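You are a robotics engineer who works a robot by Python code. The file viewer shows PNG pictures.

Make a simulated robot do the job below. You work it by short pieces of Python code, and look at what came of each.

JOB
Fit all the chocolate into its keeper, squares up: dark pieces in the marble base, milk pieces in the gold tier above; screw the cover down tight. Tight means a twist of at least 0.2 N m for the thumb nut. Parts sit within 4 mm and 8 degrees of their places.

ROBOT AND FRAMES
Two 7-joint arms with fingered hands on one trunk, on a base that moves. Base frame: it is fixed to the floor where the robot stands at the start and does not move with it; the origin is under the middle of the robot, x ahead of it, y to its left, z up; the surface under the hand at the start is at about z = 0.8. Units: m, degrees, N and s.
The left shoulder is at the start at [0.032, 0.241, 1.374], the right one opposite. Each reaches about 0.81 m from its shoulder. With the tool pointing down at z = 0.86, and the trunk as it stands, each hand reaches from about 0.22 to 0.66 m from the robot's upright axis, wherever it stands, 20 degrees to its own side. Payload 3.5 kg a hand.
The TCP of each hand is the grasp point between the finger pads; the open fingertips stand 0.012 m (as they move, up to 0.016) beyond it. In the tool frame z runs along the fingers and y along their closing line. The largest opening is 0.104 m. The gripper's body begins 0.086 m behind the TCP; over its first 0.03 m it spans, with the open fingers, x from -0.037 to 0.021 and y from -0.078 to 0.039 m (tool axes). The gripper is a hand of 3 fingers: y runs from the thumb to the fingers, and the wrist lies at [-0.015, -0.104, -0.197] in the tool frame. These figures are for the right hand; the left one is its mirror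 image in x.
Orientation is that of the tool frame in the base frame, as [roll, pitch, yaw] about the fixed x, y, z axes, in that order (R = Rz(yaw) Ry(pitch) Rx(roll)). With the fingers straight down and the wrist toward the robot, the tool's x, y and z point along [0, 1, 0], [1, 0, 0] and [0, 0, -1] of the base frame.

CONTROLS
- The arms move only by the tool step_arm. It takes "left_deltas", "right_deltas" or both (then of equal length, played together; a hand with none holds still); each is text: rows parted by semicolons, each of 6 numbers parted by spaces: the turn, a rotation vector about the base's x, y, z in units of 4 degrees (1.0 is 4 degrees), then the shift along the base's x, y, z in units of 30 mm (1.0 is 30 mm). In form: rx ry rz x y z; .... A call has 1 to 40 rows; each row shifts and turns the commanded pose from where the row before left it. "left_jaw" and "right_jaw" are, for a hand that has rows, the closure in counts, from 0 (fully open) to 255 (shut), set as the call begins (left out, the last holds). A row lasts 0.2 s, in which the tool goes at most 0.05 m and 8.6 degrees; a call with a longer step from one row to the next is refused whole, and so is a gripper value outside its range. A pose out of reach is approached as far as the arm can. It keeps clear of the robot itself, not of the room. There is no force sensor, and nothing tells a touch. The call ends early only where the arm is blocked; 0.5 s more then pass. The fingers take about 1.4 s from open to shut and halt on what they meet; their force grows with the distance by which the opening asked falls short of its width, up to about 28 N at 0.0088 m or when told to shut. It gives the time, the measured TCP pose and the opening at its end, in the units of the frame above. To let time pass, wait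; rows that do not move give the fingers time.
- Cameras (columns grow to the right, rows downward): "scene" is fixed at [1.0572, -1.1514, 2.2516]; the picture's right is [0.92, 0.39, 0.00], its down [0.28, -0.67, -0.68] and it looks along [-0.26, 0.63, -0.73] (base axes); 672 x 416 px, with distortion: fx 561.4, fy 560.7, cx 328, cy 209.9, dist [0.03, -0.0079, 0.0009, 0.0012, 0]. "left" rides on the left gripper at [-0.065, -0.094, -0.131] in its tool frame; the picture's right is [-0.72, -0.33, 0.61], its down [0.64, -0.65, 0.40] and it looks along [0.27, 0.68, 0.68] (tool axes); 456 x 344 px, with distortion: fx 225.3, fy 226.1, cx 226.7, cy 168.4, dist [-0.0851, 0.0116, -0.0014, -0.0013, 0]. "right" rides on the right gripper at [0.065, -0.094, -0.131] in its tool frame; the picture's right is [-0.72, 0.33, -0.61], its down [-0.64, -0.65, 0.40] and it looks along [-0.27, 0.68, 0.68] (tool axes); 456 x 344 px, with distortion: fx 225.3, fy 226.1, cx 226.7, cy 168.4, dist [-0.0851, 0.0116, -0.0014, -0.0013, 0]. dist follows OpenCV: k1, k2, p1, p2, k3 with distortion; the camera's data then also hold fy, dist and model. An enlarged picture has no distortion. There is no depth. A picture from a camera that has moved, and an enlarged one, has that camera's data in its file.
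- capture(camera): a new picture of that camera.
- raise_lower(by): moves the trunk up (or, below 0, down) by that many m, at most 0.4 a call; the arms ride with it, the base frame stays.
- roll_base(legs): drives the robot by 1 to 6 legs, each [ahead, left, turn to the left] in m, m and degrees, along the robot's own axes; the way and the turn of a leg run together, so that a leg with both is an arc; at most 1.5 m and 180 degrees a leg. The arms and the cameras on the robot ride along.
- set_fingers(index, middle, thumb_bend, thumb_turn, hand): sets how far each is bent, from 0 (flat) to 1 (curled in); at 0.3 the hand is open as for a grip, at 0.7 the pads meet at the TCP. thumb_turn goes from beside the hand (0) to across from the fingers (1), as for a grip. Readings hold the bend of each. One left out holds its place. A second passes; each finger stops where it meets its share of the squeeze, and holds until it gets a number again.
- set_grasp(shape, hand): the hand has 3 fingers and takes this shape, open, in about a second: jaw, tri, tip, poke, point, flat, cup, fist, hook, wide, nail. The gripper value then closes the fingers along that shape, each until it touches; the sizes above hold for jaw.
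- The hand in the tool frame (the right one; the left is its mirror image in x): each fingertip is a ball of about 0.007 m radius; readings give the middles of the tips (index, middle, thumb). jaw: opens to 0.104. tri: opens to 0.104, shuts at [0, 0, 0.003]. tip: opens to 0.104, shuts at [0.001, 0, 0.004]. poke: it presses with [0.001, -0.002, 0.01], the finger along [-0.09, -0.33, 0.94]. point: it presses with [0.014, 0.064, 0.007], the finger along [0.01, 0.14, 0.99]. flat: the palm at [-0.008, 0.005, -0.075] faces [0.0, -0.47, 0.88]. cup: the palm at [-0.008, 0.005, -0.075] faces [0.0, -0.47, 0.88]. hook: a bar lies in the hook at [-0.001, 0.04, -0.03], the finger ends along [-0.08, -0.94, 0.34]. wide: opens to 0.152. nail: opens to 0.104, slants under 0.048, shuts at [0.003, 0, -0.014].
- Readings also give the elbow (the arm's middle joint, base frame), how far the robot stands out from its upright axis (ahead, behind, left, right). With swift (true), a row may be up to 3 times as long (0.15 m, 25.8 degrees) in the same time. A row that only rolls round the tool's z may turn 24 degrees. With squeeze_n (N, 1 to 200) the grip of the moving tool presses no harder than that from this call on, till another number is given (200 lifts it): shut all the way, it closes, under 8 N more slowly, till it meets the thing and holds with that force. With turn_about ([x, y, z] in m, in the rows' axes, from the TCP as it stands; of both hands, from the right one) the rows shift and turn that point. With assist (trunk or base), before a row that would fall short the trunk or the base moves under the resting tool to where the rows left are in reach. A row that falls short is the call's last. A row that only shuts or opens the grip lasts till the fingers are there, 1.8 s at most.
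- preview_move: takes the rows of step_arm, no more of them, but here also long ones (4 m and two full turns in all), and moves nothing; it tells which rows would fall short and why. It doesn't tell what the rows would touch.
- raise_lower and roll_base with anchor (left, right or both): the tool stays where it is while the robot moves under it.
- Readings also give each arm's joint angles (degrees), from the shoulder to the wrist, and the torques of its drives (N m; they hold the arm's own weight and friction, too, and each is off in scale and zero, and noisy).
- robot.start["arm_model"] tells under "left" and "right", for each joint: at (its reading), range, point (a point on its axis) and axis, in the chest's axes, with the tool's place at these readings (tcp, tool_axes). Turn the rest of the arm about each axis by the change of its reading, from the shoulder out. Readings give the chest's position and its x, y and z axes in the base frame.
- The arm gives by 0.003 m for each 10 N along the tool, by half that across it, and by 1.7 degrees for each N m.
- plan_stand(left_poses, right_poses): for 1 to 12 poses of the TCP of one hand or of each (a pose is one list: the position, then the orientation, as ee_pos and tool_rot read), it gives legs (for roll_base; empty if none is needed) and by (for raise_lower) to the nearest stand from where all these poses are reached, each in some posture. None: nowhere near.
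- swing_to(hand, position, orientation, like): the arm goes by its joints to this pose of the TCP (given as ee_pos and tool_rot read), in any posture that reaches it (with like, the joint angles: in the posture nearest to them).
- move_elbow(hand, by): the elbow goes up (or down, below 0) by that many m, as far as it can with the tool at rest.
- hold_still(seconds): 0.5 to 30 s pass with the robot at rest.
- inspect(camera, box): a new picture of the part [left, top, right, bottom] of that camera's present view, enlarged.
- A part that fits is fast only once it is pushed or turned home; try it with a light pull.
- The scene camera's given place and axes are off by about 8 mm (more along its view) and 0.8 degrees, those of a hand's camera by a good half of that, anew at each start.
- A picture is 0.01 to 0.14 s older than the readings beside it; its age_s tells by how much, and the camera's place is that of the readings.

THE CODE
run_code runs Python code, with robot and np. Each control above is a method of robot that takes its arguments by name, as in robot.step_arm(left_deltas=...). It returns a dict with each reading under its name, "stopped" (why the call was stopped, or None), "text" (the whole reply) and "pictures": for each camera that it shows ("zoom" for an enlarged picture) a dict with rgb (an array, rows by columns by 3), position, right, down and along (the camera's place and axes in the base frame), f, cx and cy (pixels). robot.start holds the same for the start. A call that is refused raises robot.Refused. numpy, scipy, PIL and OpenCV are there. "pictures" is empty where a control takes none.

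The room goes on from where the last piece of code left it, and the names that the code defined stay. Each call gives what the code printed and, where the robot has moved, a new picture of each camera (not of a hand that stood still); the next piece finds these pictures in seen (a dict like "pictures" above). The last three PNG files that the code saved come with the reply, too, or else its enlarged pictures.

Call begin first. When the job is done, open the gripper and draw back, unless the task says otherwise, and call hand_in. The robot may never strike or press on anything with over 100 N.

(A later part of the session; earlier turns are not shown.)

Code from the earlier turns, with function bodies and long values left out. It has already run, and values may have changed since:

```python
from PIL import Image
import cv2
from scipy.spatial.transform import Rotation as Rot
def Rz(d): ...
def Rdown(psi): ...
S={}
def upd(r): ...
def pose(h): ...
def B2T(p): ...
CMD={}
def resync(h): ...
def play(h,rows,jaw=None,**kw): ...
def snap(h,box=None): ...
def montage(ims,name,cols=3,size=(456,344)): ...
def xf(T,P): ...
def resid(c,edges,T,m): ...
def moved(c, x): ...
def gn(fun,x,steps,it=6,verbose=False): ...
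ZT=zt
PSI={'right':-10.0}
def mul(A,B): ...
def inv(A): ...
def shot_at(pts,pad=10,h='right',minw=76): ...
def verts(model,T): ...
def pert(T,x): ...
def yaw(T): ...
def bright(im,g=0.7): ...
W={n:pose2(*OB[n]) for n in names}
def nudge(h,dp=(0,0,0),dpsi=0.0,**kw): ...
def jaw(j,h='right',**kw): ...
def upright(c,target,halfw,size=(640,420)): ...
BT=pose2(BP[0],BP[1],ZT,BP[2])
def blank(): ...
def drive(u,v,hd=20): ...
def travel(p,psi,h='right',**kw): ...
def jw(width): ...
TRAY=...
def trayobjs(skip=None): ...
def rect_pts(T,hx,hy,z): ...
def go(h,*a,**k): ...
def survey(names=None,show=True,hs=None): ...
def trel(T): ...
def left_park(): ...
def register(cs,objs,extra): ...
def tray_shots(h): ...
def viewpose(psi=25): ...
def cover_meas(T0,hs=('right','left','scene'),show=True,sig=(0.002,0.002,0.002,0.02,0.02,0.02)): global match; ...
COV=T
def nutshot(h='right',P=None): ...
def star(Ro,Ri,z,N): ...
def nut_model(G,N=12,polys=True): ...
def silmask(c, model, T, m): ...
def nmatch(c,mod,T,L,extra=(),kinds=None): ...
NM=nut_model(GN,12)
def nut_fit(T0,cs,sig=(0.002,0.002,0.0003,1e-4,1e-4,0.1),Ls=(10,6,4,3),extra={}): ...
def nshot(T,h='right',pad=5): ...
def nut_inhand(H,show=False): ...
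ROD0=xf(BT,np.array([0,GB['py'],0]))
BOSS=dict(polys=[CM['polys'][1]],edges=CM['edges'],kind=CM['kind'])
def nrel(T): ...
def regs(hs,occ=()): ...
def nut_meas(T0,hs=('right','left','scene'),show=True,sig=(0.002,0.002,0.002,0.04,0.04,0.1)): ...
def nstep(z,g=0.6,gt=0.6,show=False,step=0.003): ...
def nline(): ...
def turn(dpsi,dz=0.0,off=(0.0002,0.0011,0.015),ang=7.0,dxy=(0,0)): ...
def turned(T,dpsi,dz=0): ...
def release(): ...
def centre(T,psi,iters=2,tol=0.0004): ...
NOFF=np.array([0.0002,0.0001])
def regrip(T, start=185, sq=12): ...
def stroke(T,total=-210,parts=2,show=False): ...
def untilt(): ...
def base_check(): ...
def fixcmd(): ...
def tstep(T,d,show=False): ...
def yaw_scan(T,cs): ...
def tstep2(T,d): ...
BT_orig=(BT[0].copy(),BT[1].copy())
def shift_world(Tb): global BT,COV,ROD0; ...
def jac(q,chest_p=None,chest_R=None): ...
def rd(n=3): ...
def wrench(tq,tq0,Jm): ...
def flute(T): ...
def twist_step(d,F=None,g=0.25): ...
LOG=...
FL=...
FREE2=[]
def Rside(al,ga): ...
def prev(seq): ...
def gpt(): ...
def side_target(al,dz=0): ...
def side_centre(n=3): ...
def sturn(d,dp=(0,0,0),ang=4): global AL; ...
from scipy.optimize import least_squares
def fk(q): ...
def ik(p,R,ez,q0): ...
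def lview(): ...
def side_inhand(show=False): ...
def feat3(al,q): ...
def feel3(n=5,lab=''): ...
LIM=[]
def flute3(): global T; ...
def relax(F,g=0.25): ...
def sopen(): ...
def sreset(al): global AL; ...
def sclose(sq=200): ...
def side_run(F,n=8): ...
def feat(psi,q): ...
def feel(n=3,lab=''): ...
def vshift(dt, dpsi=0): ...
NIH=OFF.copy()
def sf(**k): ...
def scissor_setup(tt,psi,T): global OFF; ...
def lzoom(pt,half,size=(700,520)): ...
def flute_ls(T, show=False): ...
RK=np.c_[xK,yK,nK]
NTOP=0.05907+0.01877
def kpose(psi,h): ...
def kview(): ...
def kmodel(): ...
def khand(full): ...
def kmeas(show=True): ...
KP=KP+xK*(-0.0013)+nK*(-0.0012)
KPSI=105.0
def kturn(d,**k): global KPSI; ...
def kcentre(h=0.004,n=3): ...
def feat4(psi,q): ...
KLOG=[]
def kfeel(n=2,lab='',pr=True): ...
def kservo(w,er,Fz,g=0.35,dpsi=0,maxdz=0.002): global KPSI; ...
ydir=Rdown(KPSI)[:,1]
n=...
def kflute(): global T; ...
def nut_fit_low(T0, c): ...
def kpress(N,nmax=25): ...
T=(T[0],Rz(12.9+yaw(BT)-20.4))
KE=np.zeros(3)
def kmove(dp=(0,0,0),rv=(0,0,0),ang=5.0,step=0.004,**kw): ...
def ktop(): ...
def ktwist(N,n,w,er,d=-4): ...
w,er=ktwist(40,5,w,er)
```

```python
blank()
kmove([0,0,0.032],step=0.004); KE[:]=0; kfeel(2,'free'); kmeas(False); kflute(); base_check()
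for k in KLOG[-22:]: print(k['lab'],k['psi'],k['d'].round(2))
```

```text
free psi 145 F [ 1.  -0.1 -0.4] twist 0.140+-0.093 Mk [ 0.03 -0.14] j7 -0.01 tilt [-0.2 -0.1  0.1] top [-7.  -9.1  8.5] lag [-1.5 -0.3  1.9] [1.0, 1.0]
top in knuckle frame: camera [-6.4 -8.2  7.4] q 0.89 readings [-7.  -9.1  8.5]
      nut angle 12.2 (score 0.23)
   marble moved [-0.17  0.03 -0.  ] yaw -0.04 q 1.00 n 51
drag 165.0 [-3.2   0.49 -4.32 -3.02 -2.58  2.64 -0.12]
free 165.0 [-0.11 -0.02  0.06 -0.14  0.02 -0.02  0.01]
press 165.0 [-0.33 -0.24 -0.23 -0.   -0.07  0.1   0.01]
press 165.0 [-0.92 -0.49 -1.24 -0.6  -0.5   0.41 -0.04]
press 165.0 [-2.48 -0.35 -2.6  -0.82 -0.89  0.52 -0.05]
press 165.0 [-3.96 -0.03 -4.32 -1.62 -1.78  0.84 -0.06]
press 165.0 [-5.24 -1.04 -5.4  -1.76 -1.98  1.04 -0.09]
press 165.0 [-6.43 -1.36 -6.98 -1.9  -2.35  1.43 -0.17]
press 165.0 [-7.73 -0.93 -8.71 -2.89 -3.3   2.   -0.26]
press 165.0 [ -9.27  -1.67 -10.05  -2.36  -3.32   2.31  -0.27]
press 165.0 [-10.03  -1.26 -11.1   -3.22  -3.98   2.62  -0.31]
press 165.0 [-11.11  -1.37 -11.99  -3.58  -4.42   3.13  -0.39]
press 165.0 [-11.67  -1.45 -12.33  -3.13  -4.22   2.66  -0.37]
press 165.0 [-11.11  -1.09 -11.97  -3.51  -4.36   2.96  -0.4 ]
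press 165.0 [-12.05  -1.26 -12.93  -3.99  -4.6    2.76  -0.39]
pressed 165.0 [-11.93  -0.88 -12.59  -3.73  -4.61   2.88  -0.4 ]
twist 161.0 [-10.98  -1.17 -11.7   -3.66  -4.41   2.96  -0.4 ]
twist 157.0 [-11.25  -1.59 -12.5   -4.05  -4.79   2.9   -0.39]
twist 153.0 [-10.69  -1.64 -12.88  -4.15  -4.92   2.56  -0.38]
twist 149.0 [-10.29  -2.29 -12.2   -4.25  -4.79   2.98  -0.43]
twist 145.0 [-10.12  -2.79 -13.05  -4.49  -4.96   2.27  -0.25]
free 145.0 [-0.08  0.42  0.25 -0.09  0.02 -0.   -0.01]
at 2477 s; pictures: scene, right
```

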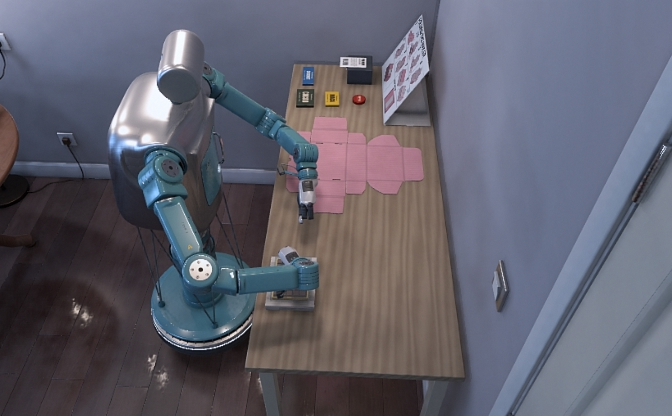

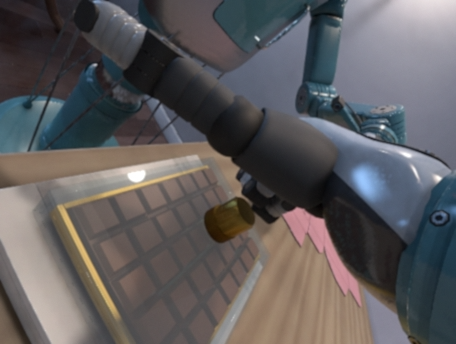

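```python
blank()
resync('right'); kmove([0,0,0.05],step=0.01)
p=ROD0+[0,0,0.125]; print(prev([(p,Rdown(145))])); go('right',p,Rdown(145),ang=5,quiet=True); PSI['right']=145.; untilt()
upd(robot.set_grasp(shape='tri',hand='right')); jaw(jw(0.044),squeeze_n=200); upd(robot.hold_still(seconds=1)); print(S['right_fingertips'],S['right_bend'],S['right_joint angles'])
OFF=np.array([0.0003,0.0010,0.0170]); NIH[:]=OFF
v=yaw(T)+15; PS0=v+30*np.round((150-v)/30); print(PS0)
travel(np.r_[ROD0[:2]+NOFF,ZT+0.05907+0.012]-Rdown(PS0)@OFF,PS0,step=0.008)
travel(np.r_[ROD0[:2]+NOFF,ZT+0.05907]-Rdown(PS0)@OFF,PS0,step=0.004); T=centre(T,PS0,iters=2,tol=0.0006); fixcmd()
FREE=[]
for rep in range(2):
    turn(4,off=OFF); turn(-4,off=OFF)
    for k in range(9):
        tq,q,sdv=rd(5); FREE.append((PSI['right'],tq,q))
        if rep: print(round(PSI['right'],1),tq.round(2),q.round(0))
        if k<8: turn(-8,off=OFF)
    turn(64,off=OFF)
ps=np.array([f[0] for f in FREE]); TQ=np.array([f[1] for f in FREE]); QQ=np.array([f[2] for f in FREE]); PQ1=np.polyfit(ps,QQ[:,0],2)
def feat(psi,q): x=(psi-115)/32; return np.array([1,x,x*x,x**3,np.clip((q[0]-np.polyval(PQ1,psi))/3,-5,5)])
A=np.array([feat(p,q) for p,q in zip(ps,QQ)]); COEF=np.linalg.solve(A.T@A+np.diag([0,0,0,0.05,0.3]),A.T@TQ); print('baseline rms',(TQ-A@COEF).std(0).round(3))
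T=centre(T,PS0,iters=2,tol=0.0006); fixcmd(); feel(3,'open'); T=flute(T)
```

```text
every row is in reach
   tilt [ 0.3  -0.09  0.  ]
[[0.0086, 0.0293, 0.0035], [-0.0092, 0.03, 0.0037], [-0.0004, -0.0301, 0.0028]] [0.53, 0.53, 0.53, 1.0] [68.1, 56.6, -56.8, 89.1, 110.8, -100.3, -92.3]
147.73930215595269
nut [-0.03  0.16 59.14  0.07 -0.08 13.13] r:120/0.87 l:60/0.63 | in hand [ 1.9  2.3 14.3] [ 0.2 -0.1] | reg {'r': np.float64(0.84), 'l': np.float64(0.8), 's': np.float64(0.96)}
nut [-0.09  0.13 59.18  0.17 -0.09 13.55] r:119/0.82 l:59/0.61 | in hand [ 0.9  1.1 16.5] [ 0.1 -0.1] | reg {'r': np.float64(0.84), 'l': np.float64(0.79), 's': np.float64(0.96)}
nut [-0.06  0.11 59.17  0.21 -0.06 13.41] r:118/0.84 l:59/0.59 | in hand [ 0.8  1.2 16.5] [ 0.1 -0.1] | reg {'r': np.float64(0.84), 'l': np.float64(0.8), 's': np.float64(0.96)}
   centring error [-0.12 -0.33  0.53]
147.7 [ 7.59  4.02  6.86  1.09  0.42 -0.15 -0.01] [ 65.  55. -60.  86. 108. -98. -99.]
139.7 [ 7.25  4.38  6.96  1.17  0.42 -0.09 -0.03] [ 63.  57. -58.  88. 108. -93. -93.]
131.7 [ 7.02  4.79  7.03  1.06  0.43 -0.03 -0.03] [ 61.  60. -57.  91. 109. -88. -87.]
123.7 [ 6.69  5.19  7.17  1.1   0.44  0.07 -0.04] [ 59.  63. -56.  94. 109. -82. -81.]
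115.7 [ 6.29  5.61  7.22  0.87  0.42  0.12 -0.02] [ 56.  66. -55.  97. 109. -76. -74.]
107.7 [ 6.04  5.93  7.25  1.05  0.39  0.18 -0.03] [ 54.  68. -54. 100. 109. -70. -68.]
99.7 [ 5.77  6.53  7.32  0.92  0.35  0.27 -0.02] [ 52.  71. -54. 104. 107. -64. -60.]
91.7 [ 5.43  6.58  7.38  0.96  0.29  0.36 -0.04] [ 51.  74. -54. 107. 104. -58. -51.]
83.7 [ 5.19  6.96  7.32  0.81  0.23  0.47 -0.03] [ 50.  76. -54. 111. 100. -52. -41.]
baseline rms [0.053 0.093 0.029 0.065 0.011 0.013 0.008]
nut [-0.13  0.13 59.2   0.17 -0.12 13.81] r:119/0.77 l:65/0.65 | in hand [ 1.3  1.4 18. ] [-0.2  0.1] | reg {'r': np.float64(0.84), 'l': np.float64(0.75), 's': np.float64(0.95)}
nut [-0.08  0.14 59.14  0.13 -0.11 13.63] r:119/0.82 l:66/0.62 | in hand [ 0.3  1.2 16.6] [-0.1 -0. ] | reg {'r': np.float64(0.84), 'l': np.float64(0.81), 's': np.float64(0.96)}
   centring error [0.13 0.12 0.36]
open psi 147.7 twist -0.007 +-0.027 Ftool [0.  0.1 0.3] Mxy [0.01 0.  ] w 0.0455 index [ 8.9 30.3  3.9] thumb [ -0.4 -30.1   2.8] [0.53, 0.53, 0.53, 1.0]
      flute 13.7 (0.40/1.27) in-hand 15.9 [ 0.4  1.  16.7]
at 2545 s; pictures: scene, right
```

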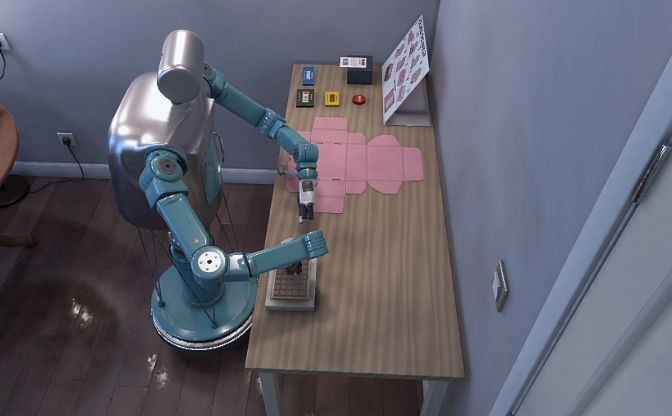

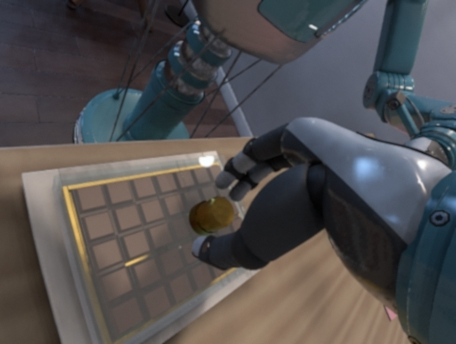

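```python
blank()
TLOG=[]
def feel(n=3,lab=''):
    tq,q,_=rd(n); Jm,_=jac(q); tq0=feat(PSI['right'],q)@COEF; w,sd=wrench(tq,tq0,Jm); p,R=pose('right'); Ft=w[:3]@R; ft=np.array(S['right_fingertips'])*1000
    r=np.r_[ROD0[:2]+NOFF-p[:2],0]; Mz=w[5]-np.cross(r,w[:3])[2]; TLOG.append(dict(lab=lab,d=tq-tq0,J=Jm,p=p,R=R,ft=ft,psi=PSI['right']))
    print(lab,'psi %.0f twist %.2f F'%(PSI['right'],-Mz),Ft.round(1),'nut',(xf(inv((p,R)),np.r_[ROD0[:2]+NOFF,ZT+0.05907])*1000).round(1),'w',S['right_width'],'tips',ft.round(0).astype(int).tolist())
    return -Mz,w[:3],Ft
def sliptest(sq):
    jaw(jw(0.030),squeeze_n=6); jaw(255,squeeze_n=6); jaw(255,squeeze_n=14)
    if sq>14: jaw(255,squeeze_n=sq)
    M,F,Ft=feel(2,'closed %d'%sq); z0=pose('right')[0][2]; tot=np.zeros(3)
    for i in range(12):
        d=np.array([np.clip(-Ft[0]*0.0002,-.0007,.0007)*0,np.clip(-Ft[1]*0.0003,-.001,.001),0.002]); vshift(d); tot+=d; M,F,Ft=feel(2,' down %d'%(2*i+2))
        if z0-pose('right')[0][2]>0.0065 or np.hypot(*Ft[:2])>9+0.3*Ft[2] or Ft[2]>40 or S['right_width']<0.010: break
    # take the load off before opening
    back=np.array([0,0,(pose('right')[0][2]-CMD['right'][0][2])]); vshift([0,0,-back[2]]); tot[2]-=back[2]
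    jaw(jw(0.030),squeeze_n=8); jaw(jw(0.044),squeeze_n=8); vshift(-tot)
sliptest(14); feel(2,'open'); T=centre(T,PS0,iters=1,tol=0.0006); fixcmd()
sliptest(200); feel(2,'open'); T=flute(T); base_check();
```

```text
closed 14 psi 148 twist 0.00 F [ 1.8  1.3 -2.8] nut [-1.4  1.9 16.3] w 0.0198 tips [[9, 16, 5], [-9, 15, 3], [0, -17, 4]]
 down 2 psi 148 twist -0.05 F [1.8 1.8 1.3] nut [-0.8  0.5 16.4] w 0.0197 tips [[9, 17, 3], [-9, 15, 3], [0, -17, 4]]
 down 4 psi 148 twist -0.04 F [ 1.  -0.3  4. ] nut [-0.6  0.7 16. ] w 0.0198 tips [[9, 17, 3], [-9, 15, 3], [0, -17, 4]]
 down 6 psi 148 twist -0.00 F [0.6 1.5 7. ] nut [-1.3  0.7 15.6] w 0.02 tips [[8, 15, 3], [-9, 15, 3], [0, -17, 4]]
 down 8 psi 148 twist 0.04 F [0.7 0.2 9.4] nut [-1.   0.8 15.3] w 0.0189 tips [[8, 16, 4], [-8, 15, 3], [0, -17, 3]]
 down 10 psi 148 twist 0.00 F [-0.5 -0.8 12. ] nut [-0.7  0.8 15.1] w 0.0189 tips [[8, 16, 4], [-8, 15, 3], [0, -17, 3]]
 down 12 psi 148 twist 0.06 F [ 0.3  0.6 14.3] nut [-0.6  1.3 12.6] w 0.0189 tips [[8, 16, 4], [-8, 15, 3], [-1, -17, 2]]
 down 14 psi 148 twist 0.05 F [ 0.6  0.2 14.4] nut [-1.   0.9 11.5] w 0.0191 tips [[8, 15, 4], [-8, 15, 3], [-2, -17, 2]]
 down 16 psi 148 twist 0.10 F [-0.4 -1.  17.3] nut [ 0.7 -0.5 11.4] w 0.0184 tips [[8, 15, 4], [-9, 14, 2], [-2, -17, 3]]
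 down 18 psi 148 twist 0.16 F [-1.6 -2.4 20.7] nut [ 0.7 -0.6 11.1] w 0.0184 tips [[8, 15, 4], [-9, 14, 2], [-2, -17, 3]]
 down 20 psi 148 twist 0.19 F [-0.8 -0.8 22.2] nut [ 0.3 -1.3  9.3] w 0.0184 tips [[9, 14, 4], [-10, 13, 1], [-2, -18, 3]]
open psi 148 twist -0.01 F [ 0.2 -0.  -0.4] nut [ 0.1 -0.6 17.3] w 0.0449 tips [[9, 29, 4], [-8, 30, 4], [1, -29, 4]]
nut [-0.12  0.21 59.15  0.41 -0.14 14.26] r:110/0.71 l:68/0.65 | in hand [ 0.5 -0.3 16.2] [-0.3 -0.2] | reg {'r': np.float64(0.84), 'l': np.float64(0.81), 's': np.float64(0.96)}
nut [-0.06  0.19 59.17  0.14 -0.11 13.34] r:119/0.81 l:70/0.69 | in hand [ 0.6  1.  16.2] [-0.1  0. ] | reg {'r': np.float64(0.84), 'l': np.float64(0.81), 's': np.float64(0.96)}
   centring error [ 0.15 -0.36  0.8 ]
closed 200 psi 148 twist -0.04 F [ 3.8 -3.1 -3.2] nut [-0.5  0.2 16.2] w 0.0149 tips [[9, 14, 4], [-7, 15, 4], [-1, -15, 1]]
 down 2 psi 148 twist -0.04 F [ 3.6 -2.   0.3] nut [-0.2  0.2 15.6] w 0.015 tips [[9, 14, 4], [-7, 15, 4], [-1, -16, 2]]
 down 4 psi 148 twist -0.04 F [ 4.7 -0.2  3.9] nut [-0.2 -0.  15.3] w 0.0145 tips [[9, 14, 4], [-7, 15, 4], [0, -17, 2]]
 down 6 psi 148 twist 0.04 F [3.5 0.2 6.1] nut [ 0.2 -0.4 15.4] w 0.0146 tips [[9, 15, 4], [-10, 12, 3], [0, -16, 2]]
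 down 8 psi 148 twist 0.01 F [ 4.1  0.1 10. ] nut [ 0.9 -0.4 16. ] w 0.0147 tips [[9, 13, 4], [-9, 13, 4], [0, -16, 2]]
 down 10 psi 148 twist 0.00 F [ 4.2 -1.1 13.3] nut [ 1.1 -0.7 15.7] w 0.0149 tips [[9, 13, 4], [-8, 13, 3], [0, -18, 2]]
 down 12 psi 148 twist 0.06 F [ 2.7 -1.  15.8] nut [ 2.7 -1.4 14.1] w 0.0157 tips [[10, 12, 3], [-8, 13, 2], [-2, -17, 2]]
 down 14 psi 148 twist 0.02 F [ 1.4 -2.5 18.6] nut [ 2.6 -1.8 13.2] w 0.0157 tips [[10, 12, 3], [-8, 13, 2], [-2, -17, 2]]
 down 16 psi 148 twist 0.00 F [ 2.8 -1.9 20. ] nut [ 1.9 -1.8 11.4] w 0.0158 tips [[9, 13, 3], [-8, 13, 2], [-3, -17, 2]]
 down 18 psi 148 twist -0.00 F [ 3.  -1.2 20.1] nut [ 2.1 -2.3 11.4] w 0.0158 tips [[9, 13, 3], [-8, 13, 2], [-4, -17, 2]]
 down 20 psi 148 twist 0.03 F [ 2.5 -1.  22.3] nut [ 1.4 -1.7  9.2] w 0.0161 tips [[9, 12, 3], [-8, 11, 1], [-4, -17, 2]]
open psi 148 twist -0.02 F [ 0.1 -0.1  0.3] nut [ 1.4  2.3 14.9] w 0.0431 tips [[8, 29, 4], [-7, 31, 5], [0, -30, 3]]
      flute 13.9 (0.56/1.33) in-hand 16.1 [ 0.8  1.6 15.6]
   marble moved [-0.14  0.01  0.  ] yaw -0.02 q 0.90 n 71
at 2583 s; pictures: scene
```

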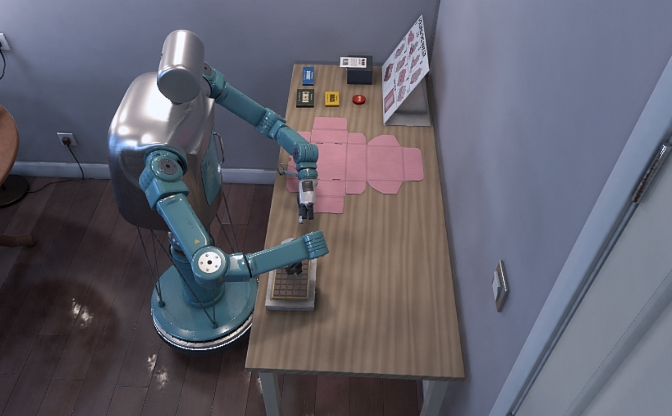

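```python
blank()
OFF=np.array([0.0003,0.0010,0.0145]); NIH[:]=OFF
T=centre(T,PS0,iters=2,tol=0.0006); fixcmd()
jaw(jw(0.030),squeeze_n=6); jaw(255,squeeze_n=6); jaw(255,squeeze_n=14); M,F,Ft=feel(2,'14N')
for i in range(3):
    vshift([-0.0003,0,0],-6); M,F,Ft=feel(1,'pre')
T=flute(T)
jaw(255,squeeze_n=200); M,F,Ft=feel(1,'max')
for i in range(7):
    vshift([-np.clip((Ft[0]-2)*0.0002,0,0.0008),np.clip(-Ft[1]*0.0002,-.0005,.0005),0],-5); M,F,Ft=feel(1,'tw'); T=flute(T)
    if S['right_fingertips'][2][0]>0.003 or np.hypot(*Ft[:2])>9.5 or S['right_width']<0.0115: break
jaw(jw(0.030),squeeze_n=8); jaw(jw(0.044),squeeze_n=8); feel(2,'open'); T=flute(T); base_check();
```

```text
nut [-0.04  0.11 59.16  0.16 -0.07 13.65] r:118/0.80 l:65/0.63 | in hand [ 0.8  1.6 15.6] [-0.1  0. ] | reg {'r': np.float64(0.85), 'l': np.float64(0.8), 's': np.float64(0.96)}
nut [-0.06  0.12 59.14  0.21 -0.07 13.89] r:118/0.78 l:65/0.65 | in hand [ 0.8  1.6 15.6] [-0.2 -0. ] | reg {'r': np.float64(0.85), 'l': np.float64(0.81), 's': np.float64(0.96)}
nut [-0.05  0.11 59.13  0.15 -0.04 13.42] r:114/0.89 l:71/0.70 | in hand [-0.6  1.8 14.5] [-0.1  0.1] | reg {'r': np.float64(0.83), 'l': np.float64(0.81), 's': np.float64(0.96)}
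   centring error [ 0.13  1.2  -0.02]
14N psi 148 twist 0.01 F [-0.3 -1.2 -0.2] nut [-1.7  2.2 14.4] w 0.0172 tips [[9, 15, 5], [-10, 15, 4], [0, -17, 3]]
pre psi 142 twist 0.13 F [-3.5 -1.7  0.1] nut [-2.2  1.4 16.3] w 0.0169 tips [[9, 15, 5], [-8, 16, 5], [-1, -17, 4]]
pre psi 136 twist 0.22 F [-4.3 -1.5  0.2] nut [-2.8  2.2 14.8] w 0.0163 tips [[10, 14, 3], [-8, 18, 5], [-3, -16, 3]]
pre psi 130 twist 0.29 F [-6.1 -1.9  0.4] nut [-3.   2.3 14.7] w 0.016 tips [[9, 13, 3], [-8, 18, 5], [-3, -16, 3]]
      flute 13.7 (0.89/1.57) in-hand 3.9 [-2.2  1.4 14.5]
max psi 130 twist 0.24 F [-5.4  0.4 -2.3] nut [-3.   2.4 14.5] w 0.015 tips [[9, 13, 3], [-9, 17, 4], [-1, -15, 2]]
tw psi 125 twist 0.19 F [-3.9 -0.4 -1.9] nut [-2.2  3.  14.4] w 0.0143 tips [[10, 13, 4], [-11, 16, 3], [-1, -15, 2]]
      flute 13.3 (0.78/1.21) in-hand 8.6 [-1.7  2.4 14.6]
tw psi 120 twist 0.25 F [-4.7 -0.5 -1.2] nut [-2.9  2.3 15.4] w 0.0142 tips [[10, 13, 4], [-10, 17, 4], [-3, -15, 2]]
      flute 13.1 (0.74/1.25) in-hand 13.4 [-2.   2.5 14.4]
tw psi 115 twist 0.32 F [-6.  -0.  -1.3] nut [-3.6  2.8 14. ] w 0.0142 tips [[9, 14, 4], [-9, 17, 5], [-3, -15, 2]]
      flute 12.6 (0.43/1.25) in-hand 17.8 [-2.5  2.4 14.6]
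tw psi 110 twist 0.41 F [-6.7  0.2 -1.1] nut [-3.4  2.8 14. ] w 0.0142 tips [[9, 14, 4], [-8, 17, 4], [-2, -15, 2]]
      flute 9.7 (0.49/1.24) in-hand 19.9 [-2.4  2.2 14.6]
tw psi 105 twist 0.43 F [-7.2  1.3 -1. ] nut [-3.3  2.8 14. ] w 0.0142 tips [[9, 14, 4], [-8, 17, 4], [-2, -15, 2]]
      flute 5.7 (0.55/1.25) in-hand 20.9 [-2.5  2.2 14.6]
tw psi 100 twist 0.11 F [-0.7 -9.3 -5.2] nut [-0.3 -3.7 15.3] w 0.0127 tips [[7, 9, 2], [-8, 9, 1], [15, 6, -6]]
      flute 1.2 (0.47/1.30) in-hand 21.4 [-2.1 -7.2 14.1]
open psi 100 twist 0.02 F [ 0.1 -0.  -0.1] nut [ 0.3  2.9 16.8] w 0.0433 tips [[9, 30, 4], [-9, 30, 4], [-1, -30, 3]]
      flute 15.2 (1.04/1.63) in-hand 5.5 [-0.1  2.2 14.6]
   marble moved [ 3.02 -3.24 -0.  ] yaw -0.75 q 1.00 n 80
at 2596 s; pictures: scene, right
```

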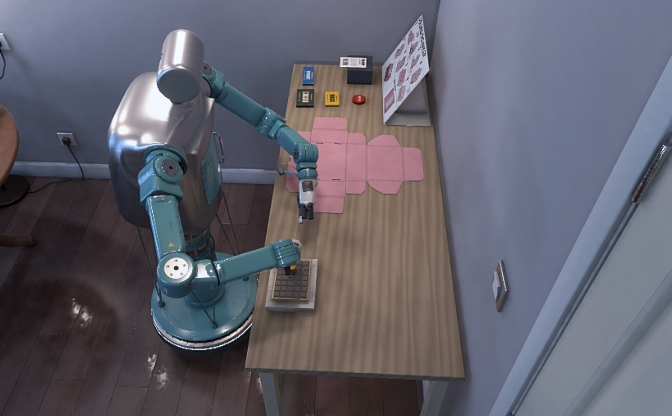

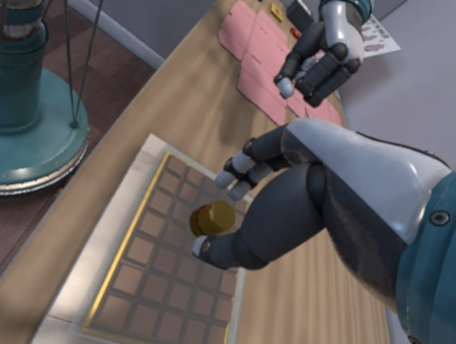

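```python
blank()
Tb=base_check(); Tb0=(BT[0]+[-0.00015,0.00003,0],Rz(-0.03)@BT[1])
D=shift_world(mul(mul(Tb,inv(Tb0)),BT)); print(B2T(BT[0]),yaw(BT),(BT[0]-BT_orig[0])*1000)
CMD['right']=(pose('right')[0].copy(),CMD['right'][1])
T=(np.r_[ROD0[:2]+NOFF,ZT+0.05907],Rz(2.0))
nudge('right',[0,0,0.035],step=0.006)
T=flute_ls(T)
STROKE=[t for t in TLOG[-13:]]; print([(t['lab'],round(t['psi'])) for t in STROKE])
montage(LIM[-1:]+[LIM[-14]],'a.png',2,(400,300))
```

```text
marble moved [ 3.02 -3.24 -0.  ] yaw -0.75 q 1.00 n 80
[ 0.42846433 -0.42701987  0.79939595] 20.22699012848705 [ 1.84967217 -6.46885361 -0.0000698 ]
   flute vs marble [np.float64(0.3), np.float64(29.7), np.float64(29.6)] (0.17/0.94) z 58.92
[('open', 148), ('14N', 148), ('pre', 142), ('pre', 136), ('pre', 130), ('max', 130), ('tw', 125), ('tw', 120), ('tw', 115), ('tw', 110), ('tw', 105), ('tw', 100), ('open', 100)]
at 2598 s; pictures: scene, right, a.png
```

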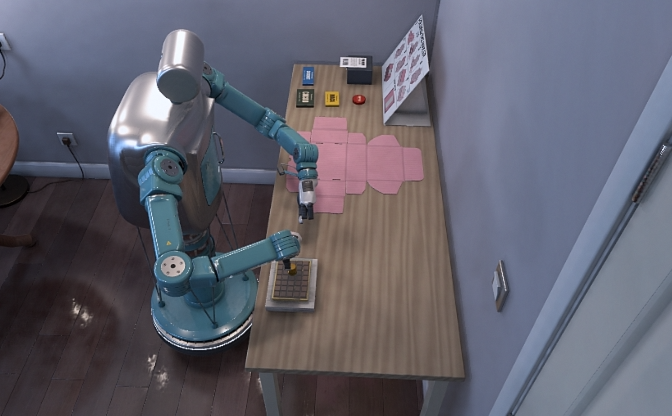

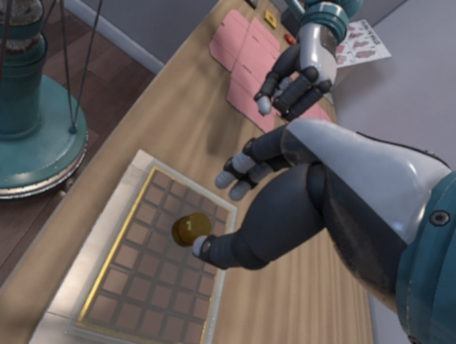

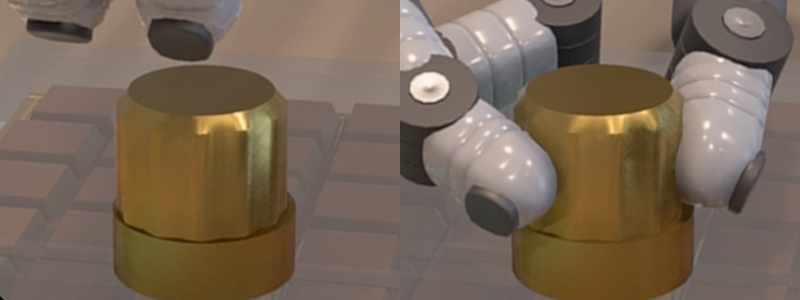

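```python
blank()
upd(robot.set_grasp(shape='tip',hand='right')); jaw(jw(0.044),squeeze_n=200); upd(robot.hold_still(seconds=1)); ft=np.array(S['right_fingertips']); print(ft)
CAL=[]
def lean(psi,finger,dirt,Fmax=6.0):
    # lean one fingertip on the nut along a tool direction
    R=Rdown(psi); dirt=np.array(dirt,float); ball=np.array([0,0.0295,0.0037]) if finger==0 else np.array([0,-0.0305,0.003])
    nc=np.r_[ROD0[:2]+NOFF,ZT+0.070]; p=nc-R@(ball+dirt*0.0225)
    travel(p+[0,0,0.024],psi,step=0.012); travel(p,psi,step=0.006)
    t0,q0,_=rd(8); tot=0
    nudge('right',R@dirt*0.003); tot+=0.003
    for i in range(10):
        nudge('right',R@dirt*0.0015); tot+=0.0015; tq,q,_=rd(2); Jm,_=jac(q); w,sd=wrench(tq,t0,Jm)
        if np.hypot(*w[:2])>Fmax: break
    tq,q,_=rd(10); Jm,_=jac(q); pm,Rm=pose('right'); b=xf((pm,Rm),np.array(S['right_fingertips'][finger])); u=(b-nc)*[1,1,0]; u/=np.linalg.norm(u); cpt=np.r_[(nc+u*0.012)[:2],b[2]]
    nudge('right',-R@dirt*tot,step=0.004); t1,q1,_=rd(8); d=tq-0.5*(t0+t1)
    w,sd=wrench(d,np.zeros(7),Jm); Mz=w[5]-np.cross(cpt-pm,w[:3])[2]
    CAL.append(dict(d=d,J=Jm,p=pm,c=cpt,R=Rm)); print(psi,finger,dirt,'F',(w[:3]@Rm).round(1),'false twist %.3f'%-Mz,'base drift',(t1-t0).round(2))
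    nudge('right',[0,0,0.024],step=0.008)
CMD['right']=(pose('right')[0].copy(),CMD['right'][1])
for f,d in ((0,[0,-1,0]),(2,[0,1,0]),(2,[1,0,0]),(0,[-1,0,0]),(0,[1,0,0]),(2,[-1,0,0])): lean(108,f,d)
base_check();
```

```text
[[ 0.      0.0285  0.0038]
 [-0.0089 -0.003  -0.0467]
 [ 0.0005 -0.0308  0.0034]]
108 0 [ 0. -1.  0.] F [-0.1 -8.1 -1.2] false twist 0.053 base drift [-0.04  0.38  0.06 -0.03 -0.03 -0.06 -0.01]
108 2 [0. 1. 0.] F [-0.7  8.3  1.3] false twist 0.009 base drift [ 0.06 -0.58 -0.15  0.26  0.11 -0.01  0.02]
108 2 [1. 0. 0.] F [ 8.2 -1.1  0.3] false twist -0.186 base drift [-0.12  0.1  -0.18  0.19  0.06 -0.11  0.04]
108 0 [-1.  0.  0.] F [-7.9  1.3  1. ] false twist 0.034 base drift [-0.08  0.1  -0.04  0.1  -0.    0.02  0.01]
108 0 [1. 0. 0.] F [ 7.1 -1.7 -0.8] false twist -0.033 base drift [ 0.09 -0.02  0.   -0.    0.01 -0.    0.  ]
108 2 [-1.  0.  0.] F [-8.8  0.6 -0.3] false twist 0.205 base drift [ 0.19 -0.09  0.19 -0.16 -0.02  0.08 -0.02]
   marble moved [-0.12  0.01 -0.  ] yaw -0.05 q 1.00 n 88
at 2724 s; pictures: scene, right
```

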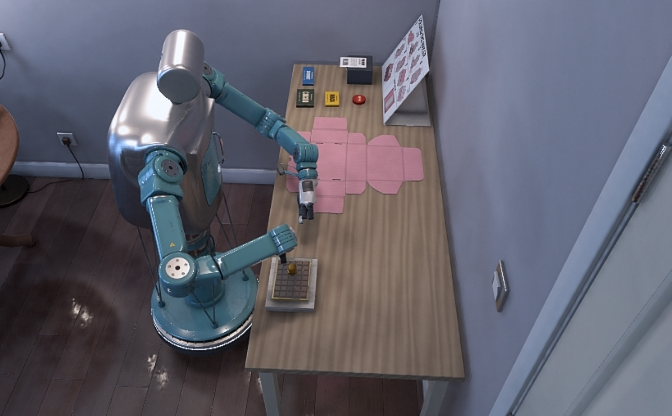

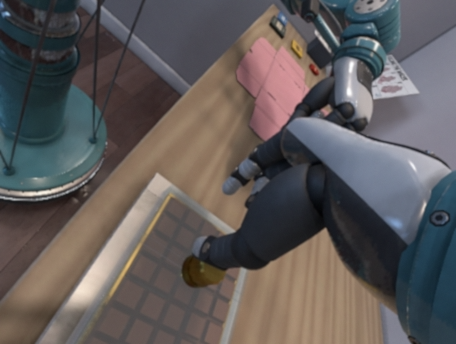

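```python
blank()
def Jat(J,r):
    Jc=J.copy(); Jc[:,:3]=J[:,:3]+np.cross(J[:,3:],r); return Jc
nz=np.array([.10,.25,.08,.08,.03,.03,.012])
KC=[k for k in KLOG if k['lab'] in('press','pressed','drag') and k['w'][2]<-15]
def res(x):
    s=np.exp(x[:7]); dc=x[7:10]; out=[]
    for c in CAL:
        Jc=Jat(c['J'],c['c']-c['p']+c['R']@dc)*s[:,None]; A=np.vstack([Jc/nz[:,None],np.c_[np.zeros((3,3)),np.eye(3)/0.02]]); b=np.r_[c['d']/nz,0,0,0]
        w=np.linalg.lstsq(A,b,rcond=None)[0]; out.append(A@w-b)
    for k in KC[::3]:
        n2=np.hypot(nz*2,0.02*k['d']); Jc=k['Jc']*s[:,None]; A=np.vstack([Jc/n2[:,None],np.c_[np.zeros((3,3)),np.eye(3)/0.2]]); b=np.r_[k['d']/n2,0,0,0]
        w=np.linalg.lstsq(A,b,rcond=None)[0]; out.append(A@w-b)
    return np.r_[np.concatenate(out),x[:7]/0.12,dc/0.003]
r=least_squares(res,np.zeros(10),x_scale=[.1]*7+[.003]*3); SC=np.exp(r.x[:7]); Cv=np.linalg.inv(r.jac.T@r.jac)
print('scales',SC.round(3),'offset mm',(r.x[7:]*1000).round(1),'chi2',round(2*r.cost,1),'before',round((res(np.zeros(10))**2).sum(),1))
def twist_of(d,J,rvec,R,n=1,mxy=0.05):
    Jc=Jat(J,rvec+R@r.x[7:])*SC[:,None]; s=np.hypot(np.array([.2,.4,.15,.15,.04,.05,.02]),0.02*d); A=Jc/s[:,None]; P=np.diag(1/np.array([30,30,30,mxy,mxy,2.])**2)
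    C=np.linalg.inv(A.T@A+P); w=C@A.T@(d/s); return -w[5],np.sqrt(C[5,5]),w[:3]@R
for c in CAL:
    a=twist_of(c['d'],c['J'],c['c']-c['p'],c['R']); b=twist_of(c['d'],c['J'],np.zeros(3),c['R']); print('cal: at contact %.3f | about TCP %.3f'%(a[0],b[0]),a[2].round(1))
ROD_old=xf(inv(D),ROD0)
for t in STROKE:
    rv=np.r_[ROD_old[:2]+NOFF-t['p'][:2],-0.0035]; a=twist_of(t['d'],t['J'],rv,t['R']); print(t['lab'],round(t['psi']),'twist %.2f +-%.2f'%a[:2],a[2].round(1))
```

```text
scales [0.771 1.162 1.343 1.152 0.885 1.166 0.753] offset mm [-0.9  1.4 -0.4] chi2 54.5 before 1659.2
cal: at contact 0.021 | about TCP 0.035 [-0.4 -7.5 -0.8]
cal: at contact 0.007 | about TCP 0.004 [-0.1  7.5  0.7]
cal: at contact -0.012 | about TCP 0.236 [ 8.1 -0.7  0.4]
cal: at contact -0.021 | about TCP 0.168 [-7.   0.9  0.6]
cal: at contact -0.001 | about TCP -0.173 [ 6.2 -1.3 -0.3]
cal: at contact 0.020 | about TCP -0.247 [-8.4  0.1 -0.5]
open 148 twist -0.01 +-0.04 [0.1 0.  0.3]
14N 148 twist -0.02 +-0.04 [-0.3 -1.2 -0.2]
pre 142 twist 0.03 +-0.04 [-3.5 -1.9 -0.3]
pre 136 twist 0.14 +-0.04 [-4.2 -1.6 -0.1]
pre 130 twist 0.21 +-0.04 [-5.7 -2.  -0.2]
max 130 twist 0.20 +-0.04 [-5.1  0.2 -2.3]
tw 125 twist 0.14 +-0.04 [-3.8 -0.3 -1.8]
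tw 120 twist 0.21 +-0.04 [-4.6 -0.6 -1.7]
tw 115 twist 0.29 +-0.04 [-6.1  0.  -1.3]
tw 110 twist 0.40 +-0.04 [-6.6  0.2 -1.7]
tw 105 twist 0.43 +-0.04 [-6.9  0.9 -1.9]
tw 100 twist 0.09 +-0.04 [-1.  -8.3 -4.3]
open 100 twist 0.02 +-0.04 [ 0.1 -0.  -0. ]
at 2724 s; pictures: none, as the robot has not moved
```

```python
blank()
for psi,tq,q,ca in FREE2:
    if psi in LOG:
        Jm,_=jac(q); a=twist_of(np.array(LOG[psi])-tq,Jm,np.array([0,0,-0.0035]),Rdown(psi)); print('first stroke',psi,FL[psi],'%.2f'%a[0],end=' | ')
print()
travel(ROD0+[0,0,0.125],108,step=0.012)
viewpose(25)
T=flute_ls(T)
COV=cover_meas(COV,show=False)
print('tier',trel(TRAY['T']).round(2))
Wb=dict(W); survey(show=False)
c1=shot_at(rect_pts(BT,.08,.10,0.03),3,'right',76); c2=shot_at(rect_pts(BT,.08,.10,0.03),3,'left',76); c3=shot_at(rect_pts(BT,.085,.11,0.04),8,'scene',112)
montage([bright(upright(c1,BT[0]+[0,0,.035],0.125,(620,470))['rgb']),bright(upright(c2,BT[0]+[0,0,.035],0.105,(620,470))['rgb']),c3['rgb']],'a.png',3,(620,470))
```

```text
first stroke 171 16.1 0.06 | first stroke 164 13.9 0.05 | first stroke 157 6.0 0.18 | first stroke 150 -2.1 0.08 | first stroke 143 -8.4 0.17 | first stroke 136 -13.7 0.18 | first stroke 129 -20.4 0.25 | first stroke 122 -22.6 0.18 | first stroke 115 -32.6 0.30 | first stroke 108 -36 0.28 | first stroke 101 -41.1 0.31 | first stroke 94 -47.1 0.39 | first stroke 87 -48.6 0.32 | 
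   flute vs marble [np.float64(29.2), np.float64(0.2), np.float64(0.3)] (0.46/1.25) z 58.92
cover [-0.45 -0.44 25.06  0.19 -0.03 -0.51] r:233/0.63 rb:99/0.67 l:97/0.53 lb:97/0.61 sb:28/0.61 | cam {'r': [-0.4, 0.5, 0.1], 'l': [1.9, 1.5, 0.6], 's': [-0.0, 0.1, -0.1]}
   in hand [41.3 23.6 99.6] bore top off [-0.46 -0.51 46.01]
tier [-0.17  0.36 30.    0.   -0.   -0.07]
  mJ du -0.53 dv 0.83 dz -0.05 | ru 0.2 rv 0.5 yaw -0.13 r:264/0.76 s:49/0.73 l:270/0.71
  mT du -0.96 dv 0.87 dz -0.07 | ru 0.1 rv -0.1 yaw 0.07 r:255/0.69 s:79/0.96 l:209/0.74
  mB du -0.25 dv 1.23 dz -0.10 | ru -0.3 rv -0.0 yaw 0.10 r:337/0.87 s:120/0.77 l:281/0.77
  mZ du 0.63 dv 1.39 dz -0.06 | ru -0.2 rv -0.2 yaw -0.20 r:228/0.61 s:158/1.00 l:186/0.77
  mP du 0.61 dv 2.05 dz -0.01 | ru -0.1 rv 0.0 yaw -0.08 r:278/0.87 s:217/0.99 l:209/0.57
  mA du -0.35 dv 0.66 dz -0.02 | ru -0.6 rv -0.2 yaw -0.21 r:338/0.68 s:199/0.96 l:241/0.59
  mS du -0.47 dv 1.57 dz -0.01 | ru 0.1 rv -0.4 yaw -0.08 r:238/0.76 s:156/0.96 l:204/0.69
  mI du -1.25 dv 2.01 dz 0.22 | ru -0.1 rv 0.1 yaw 0.62 r:183/0.80 s:120/1.00 l:125/0.30
at 2728 s; pictures: scene, right, a.png
```

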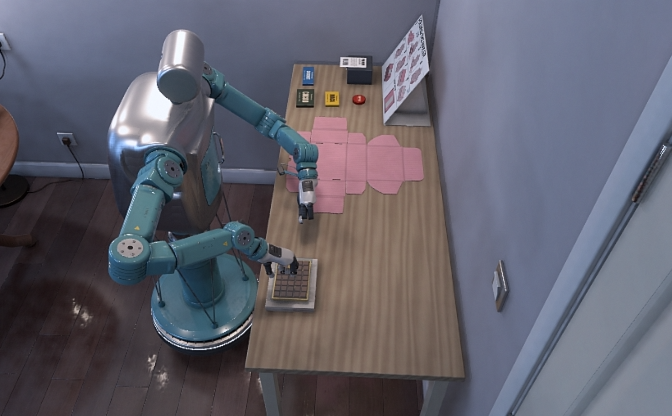

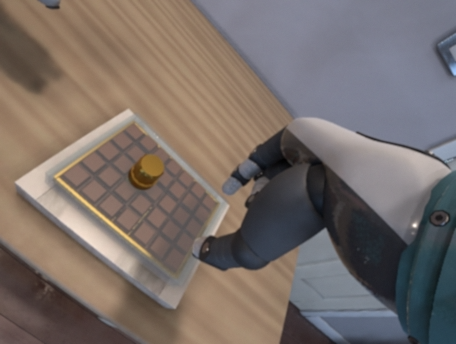

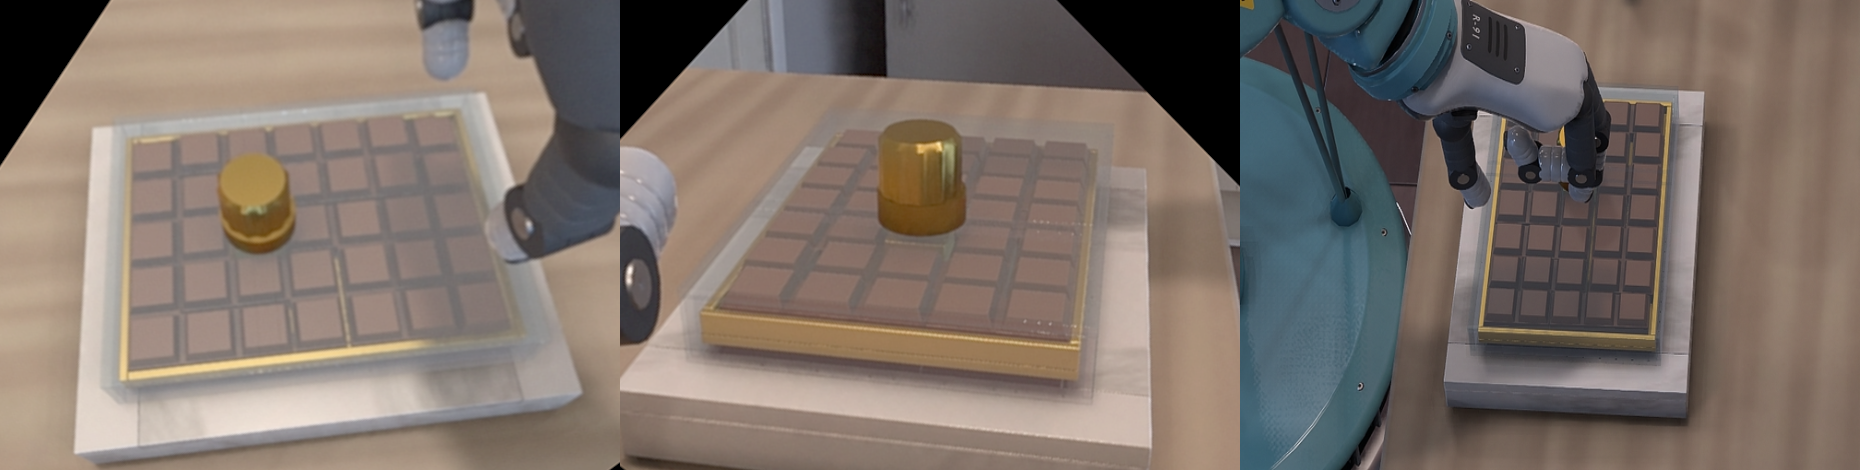

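```python
blank()
nudge('right',[0,0,0.05],step=0.015)
upd(robot.set_grasp(shape='jaw',hand='right')); jaw(0,squeeze_n=200)
go('left',CMD['left'][0]+[0,0,0.06],quiet=True); left_park()
upd(robot.set_grasp(shape='jaw',hand='left')); jaw(0,h='left')
print(B2T(pose('left')[0]).round(3),B2T(pose('right')[0]).round(3),S['left_width'],S['right_width'])
drive(-0.22,-0.10)
upd(robot.hold_still(seconds=2))
print(B2T(pose('left')[0]).round(3),B2T(pose('right')[0]).round(3),S['left_width'],S['right_width'])
base_check()
c3=shot_at(rect_pts(BT,.085,.11,0.04),4,'scene',112); full=snap('scene')
montage([robot.start['pictures']['scene']['rgb'],full['rgb'],c3['rgb']],'a.png',3,(672,416))
```

```text
[0.455 0.167 0.99 ] [ 0.408 -0.47   0.974] 0.0963 0.1017
drive None [-0.212 -0.101 19.8  ]
[0.244 0.167 0.991] [ 0.191 -0.471  0.973] 0.0963 0.1017
   marble moved [-0.13  0.04 -0.  ] yaw -0.05 q 1.00 n 97
at 2743 s; pictures: scene, right, left
```

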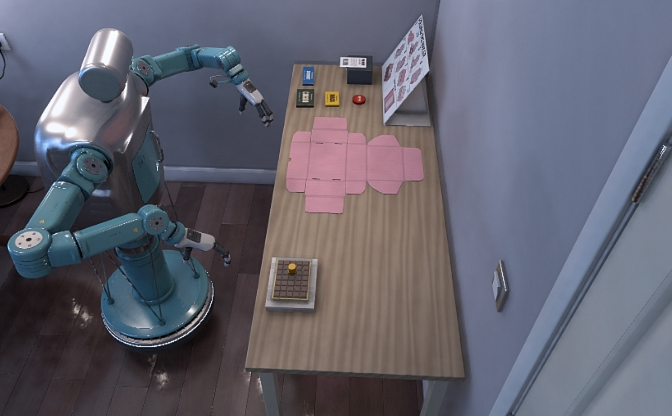

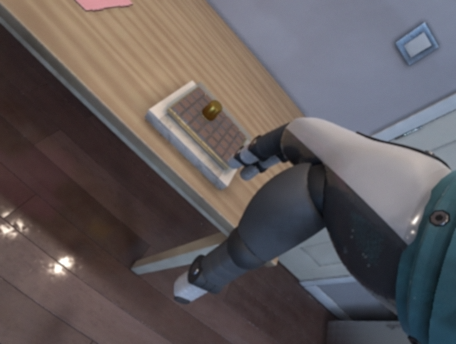

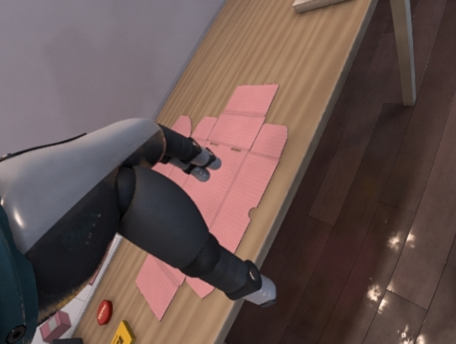

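```python
a=robot.start['pictures']['scene']['rgb'][:, 220:500]; b=robot.capture(camera='scene')['pictures']['scene']['rgb'][:, 220:500]
z=cv2.resize(c3['rgb'],(672,416))[:,170:500]
Image.fromarray(cv2.resize(np.hstack([a,b,z]),None,fx=1.6,fy=1.6,interpolation=cv2.INTER_CUBIC)).save('final.png')
```

```text
at 2745 s; pictures: final.png
```

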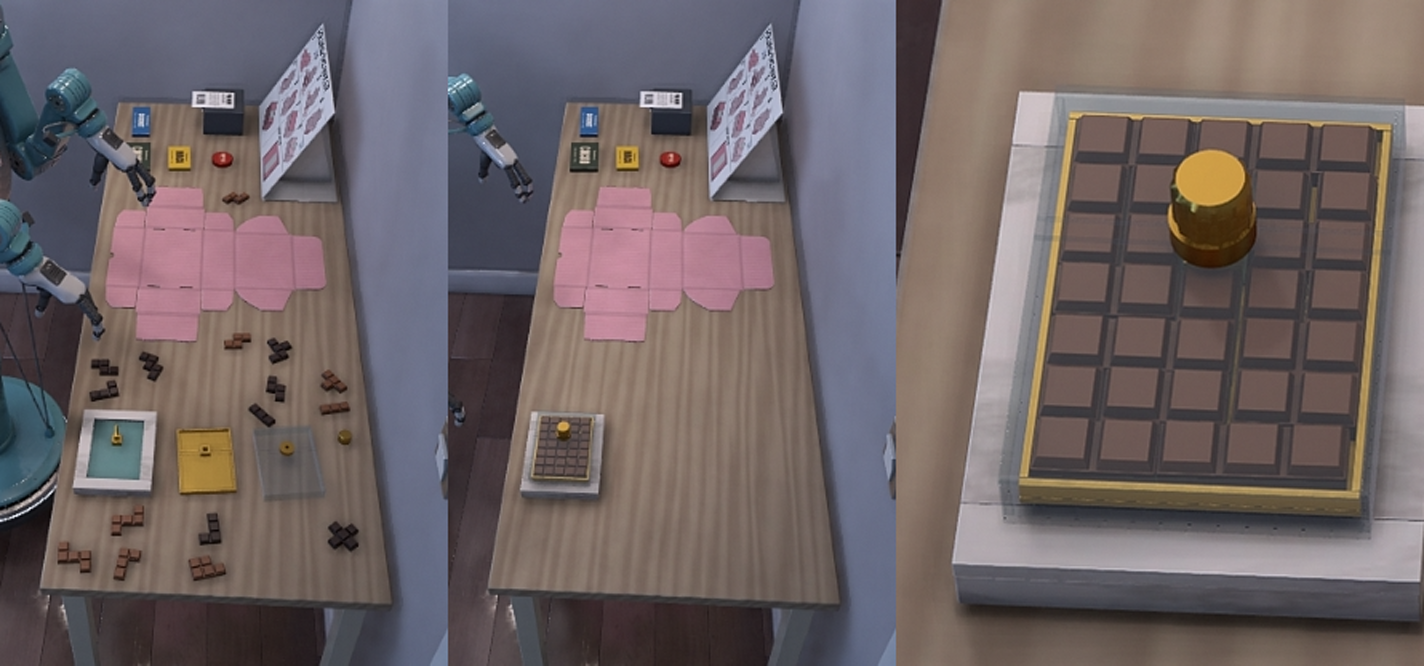

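Request:
hand_in()

```text
Handed in.
```

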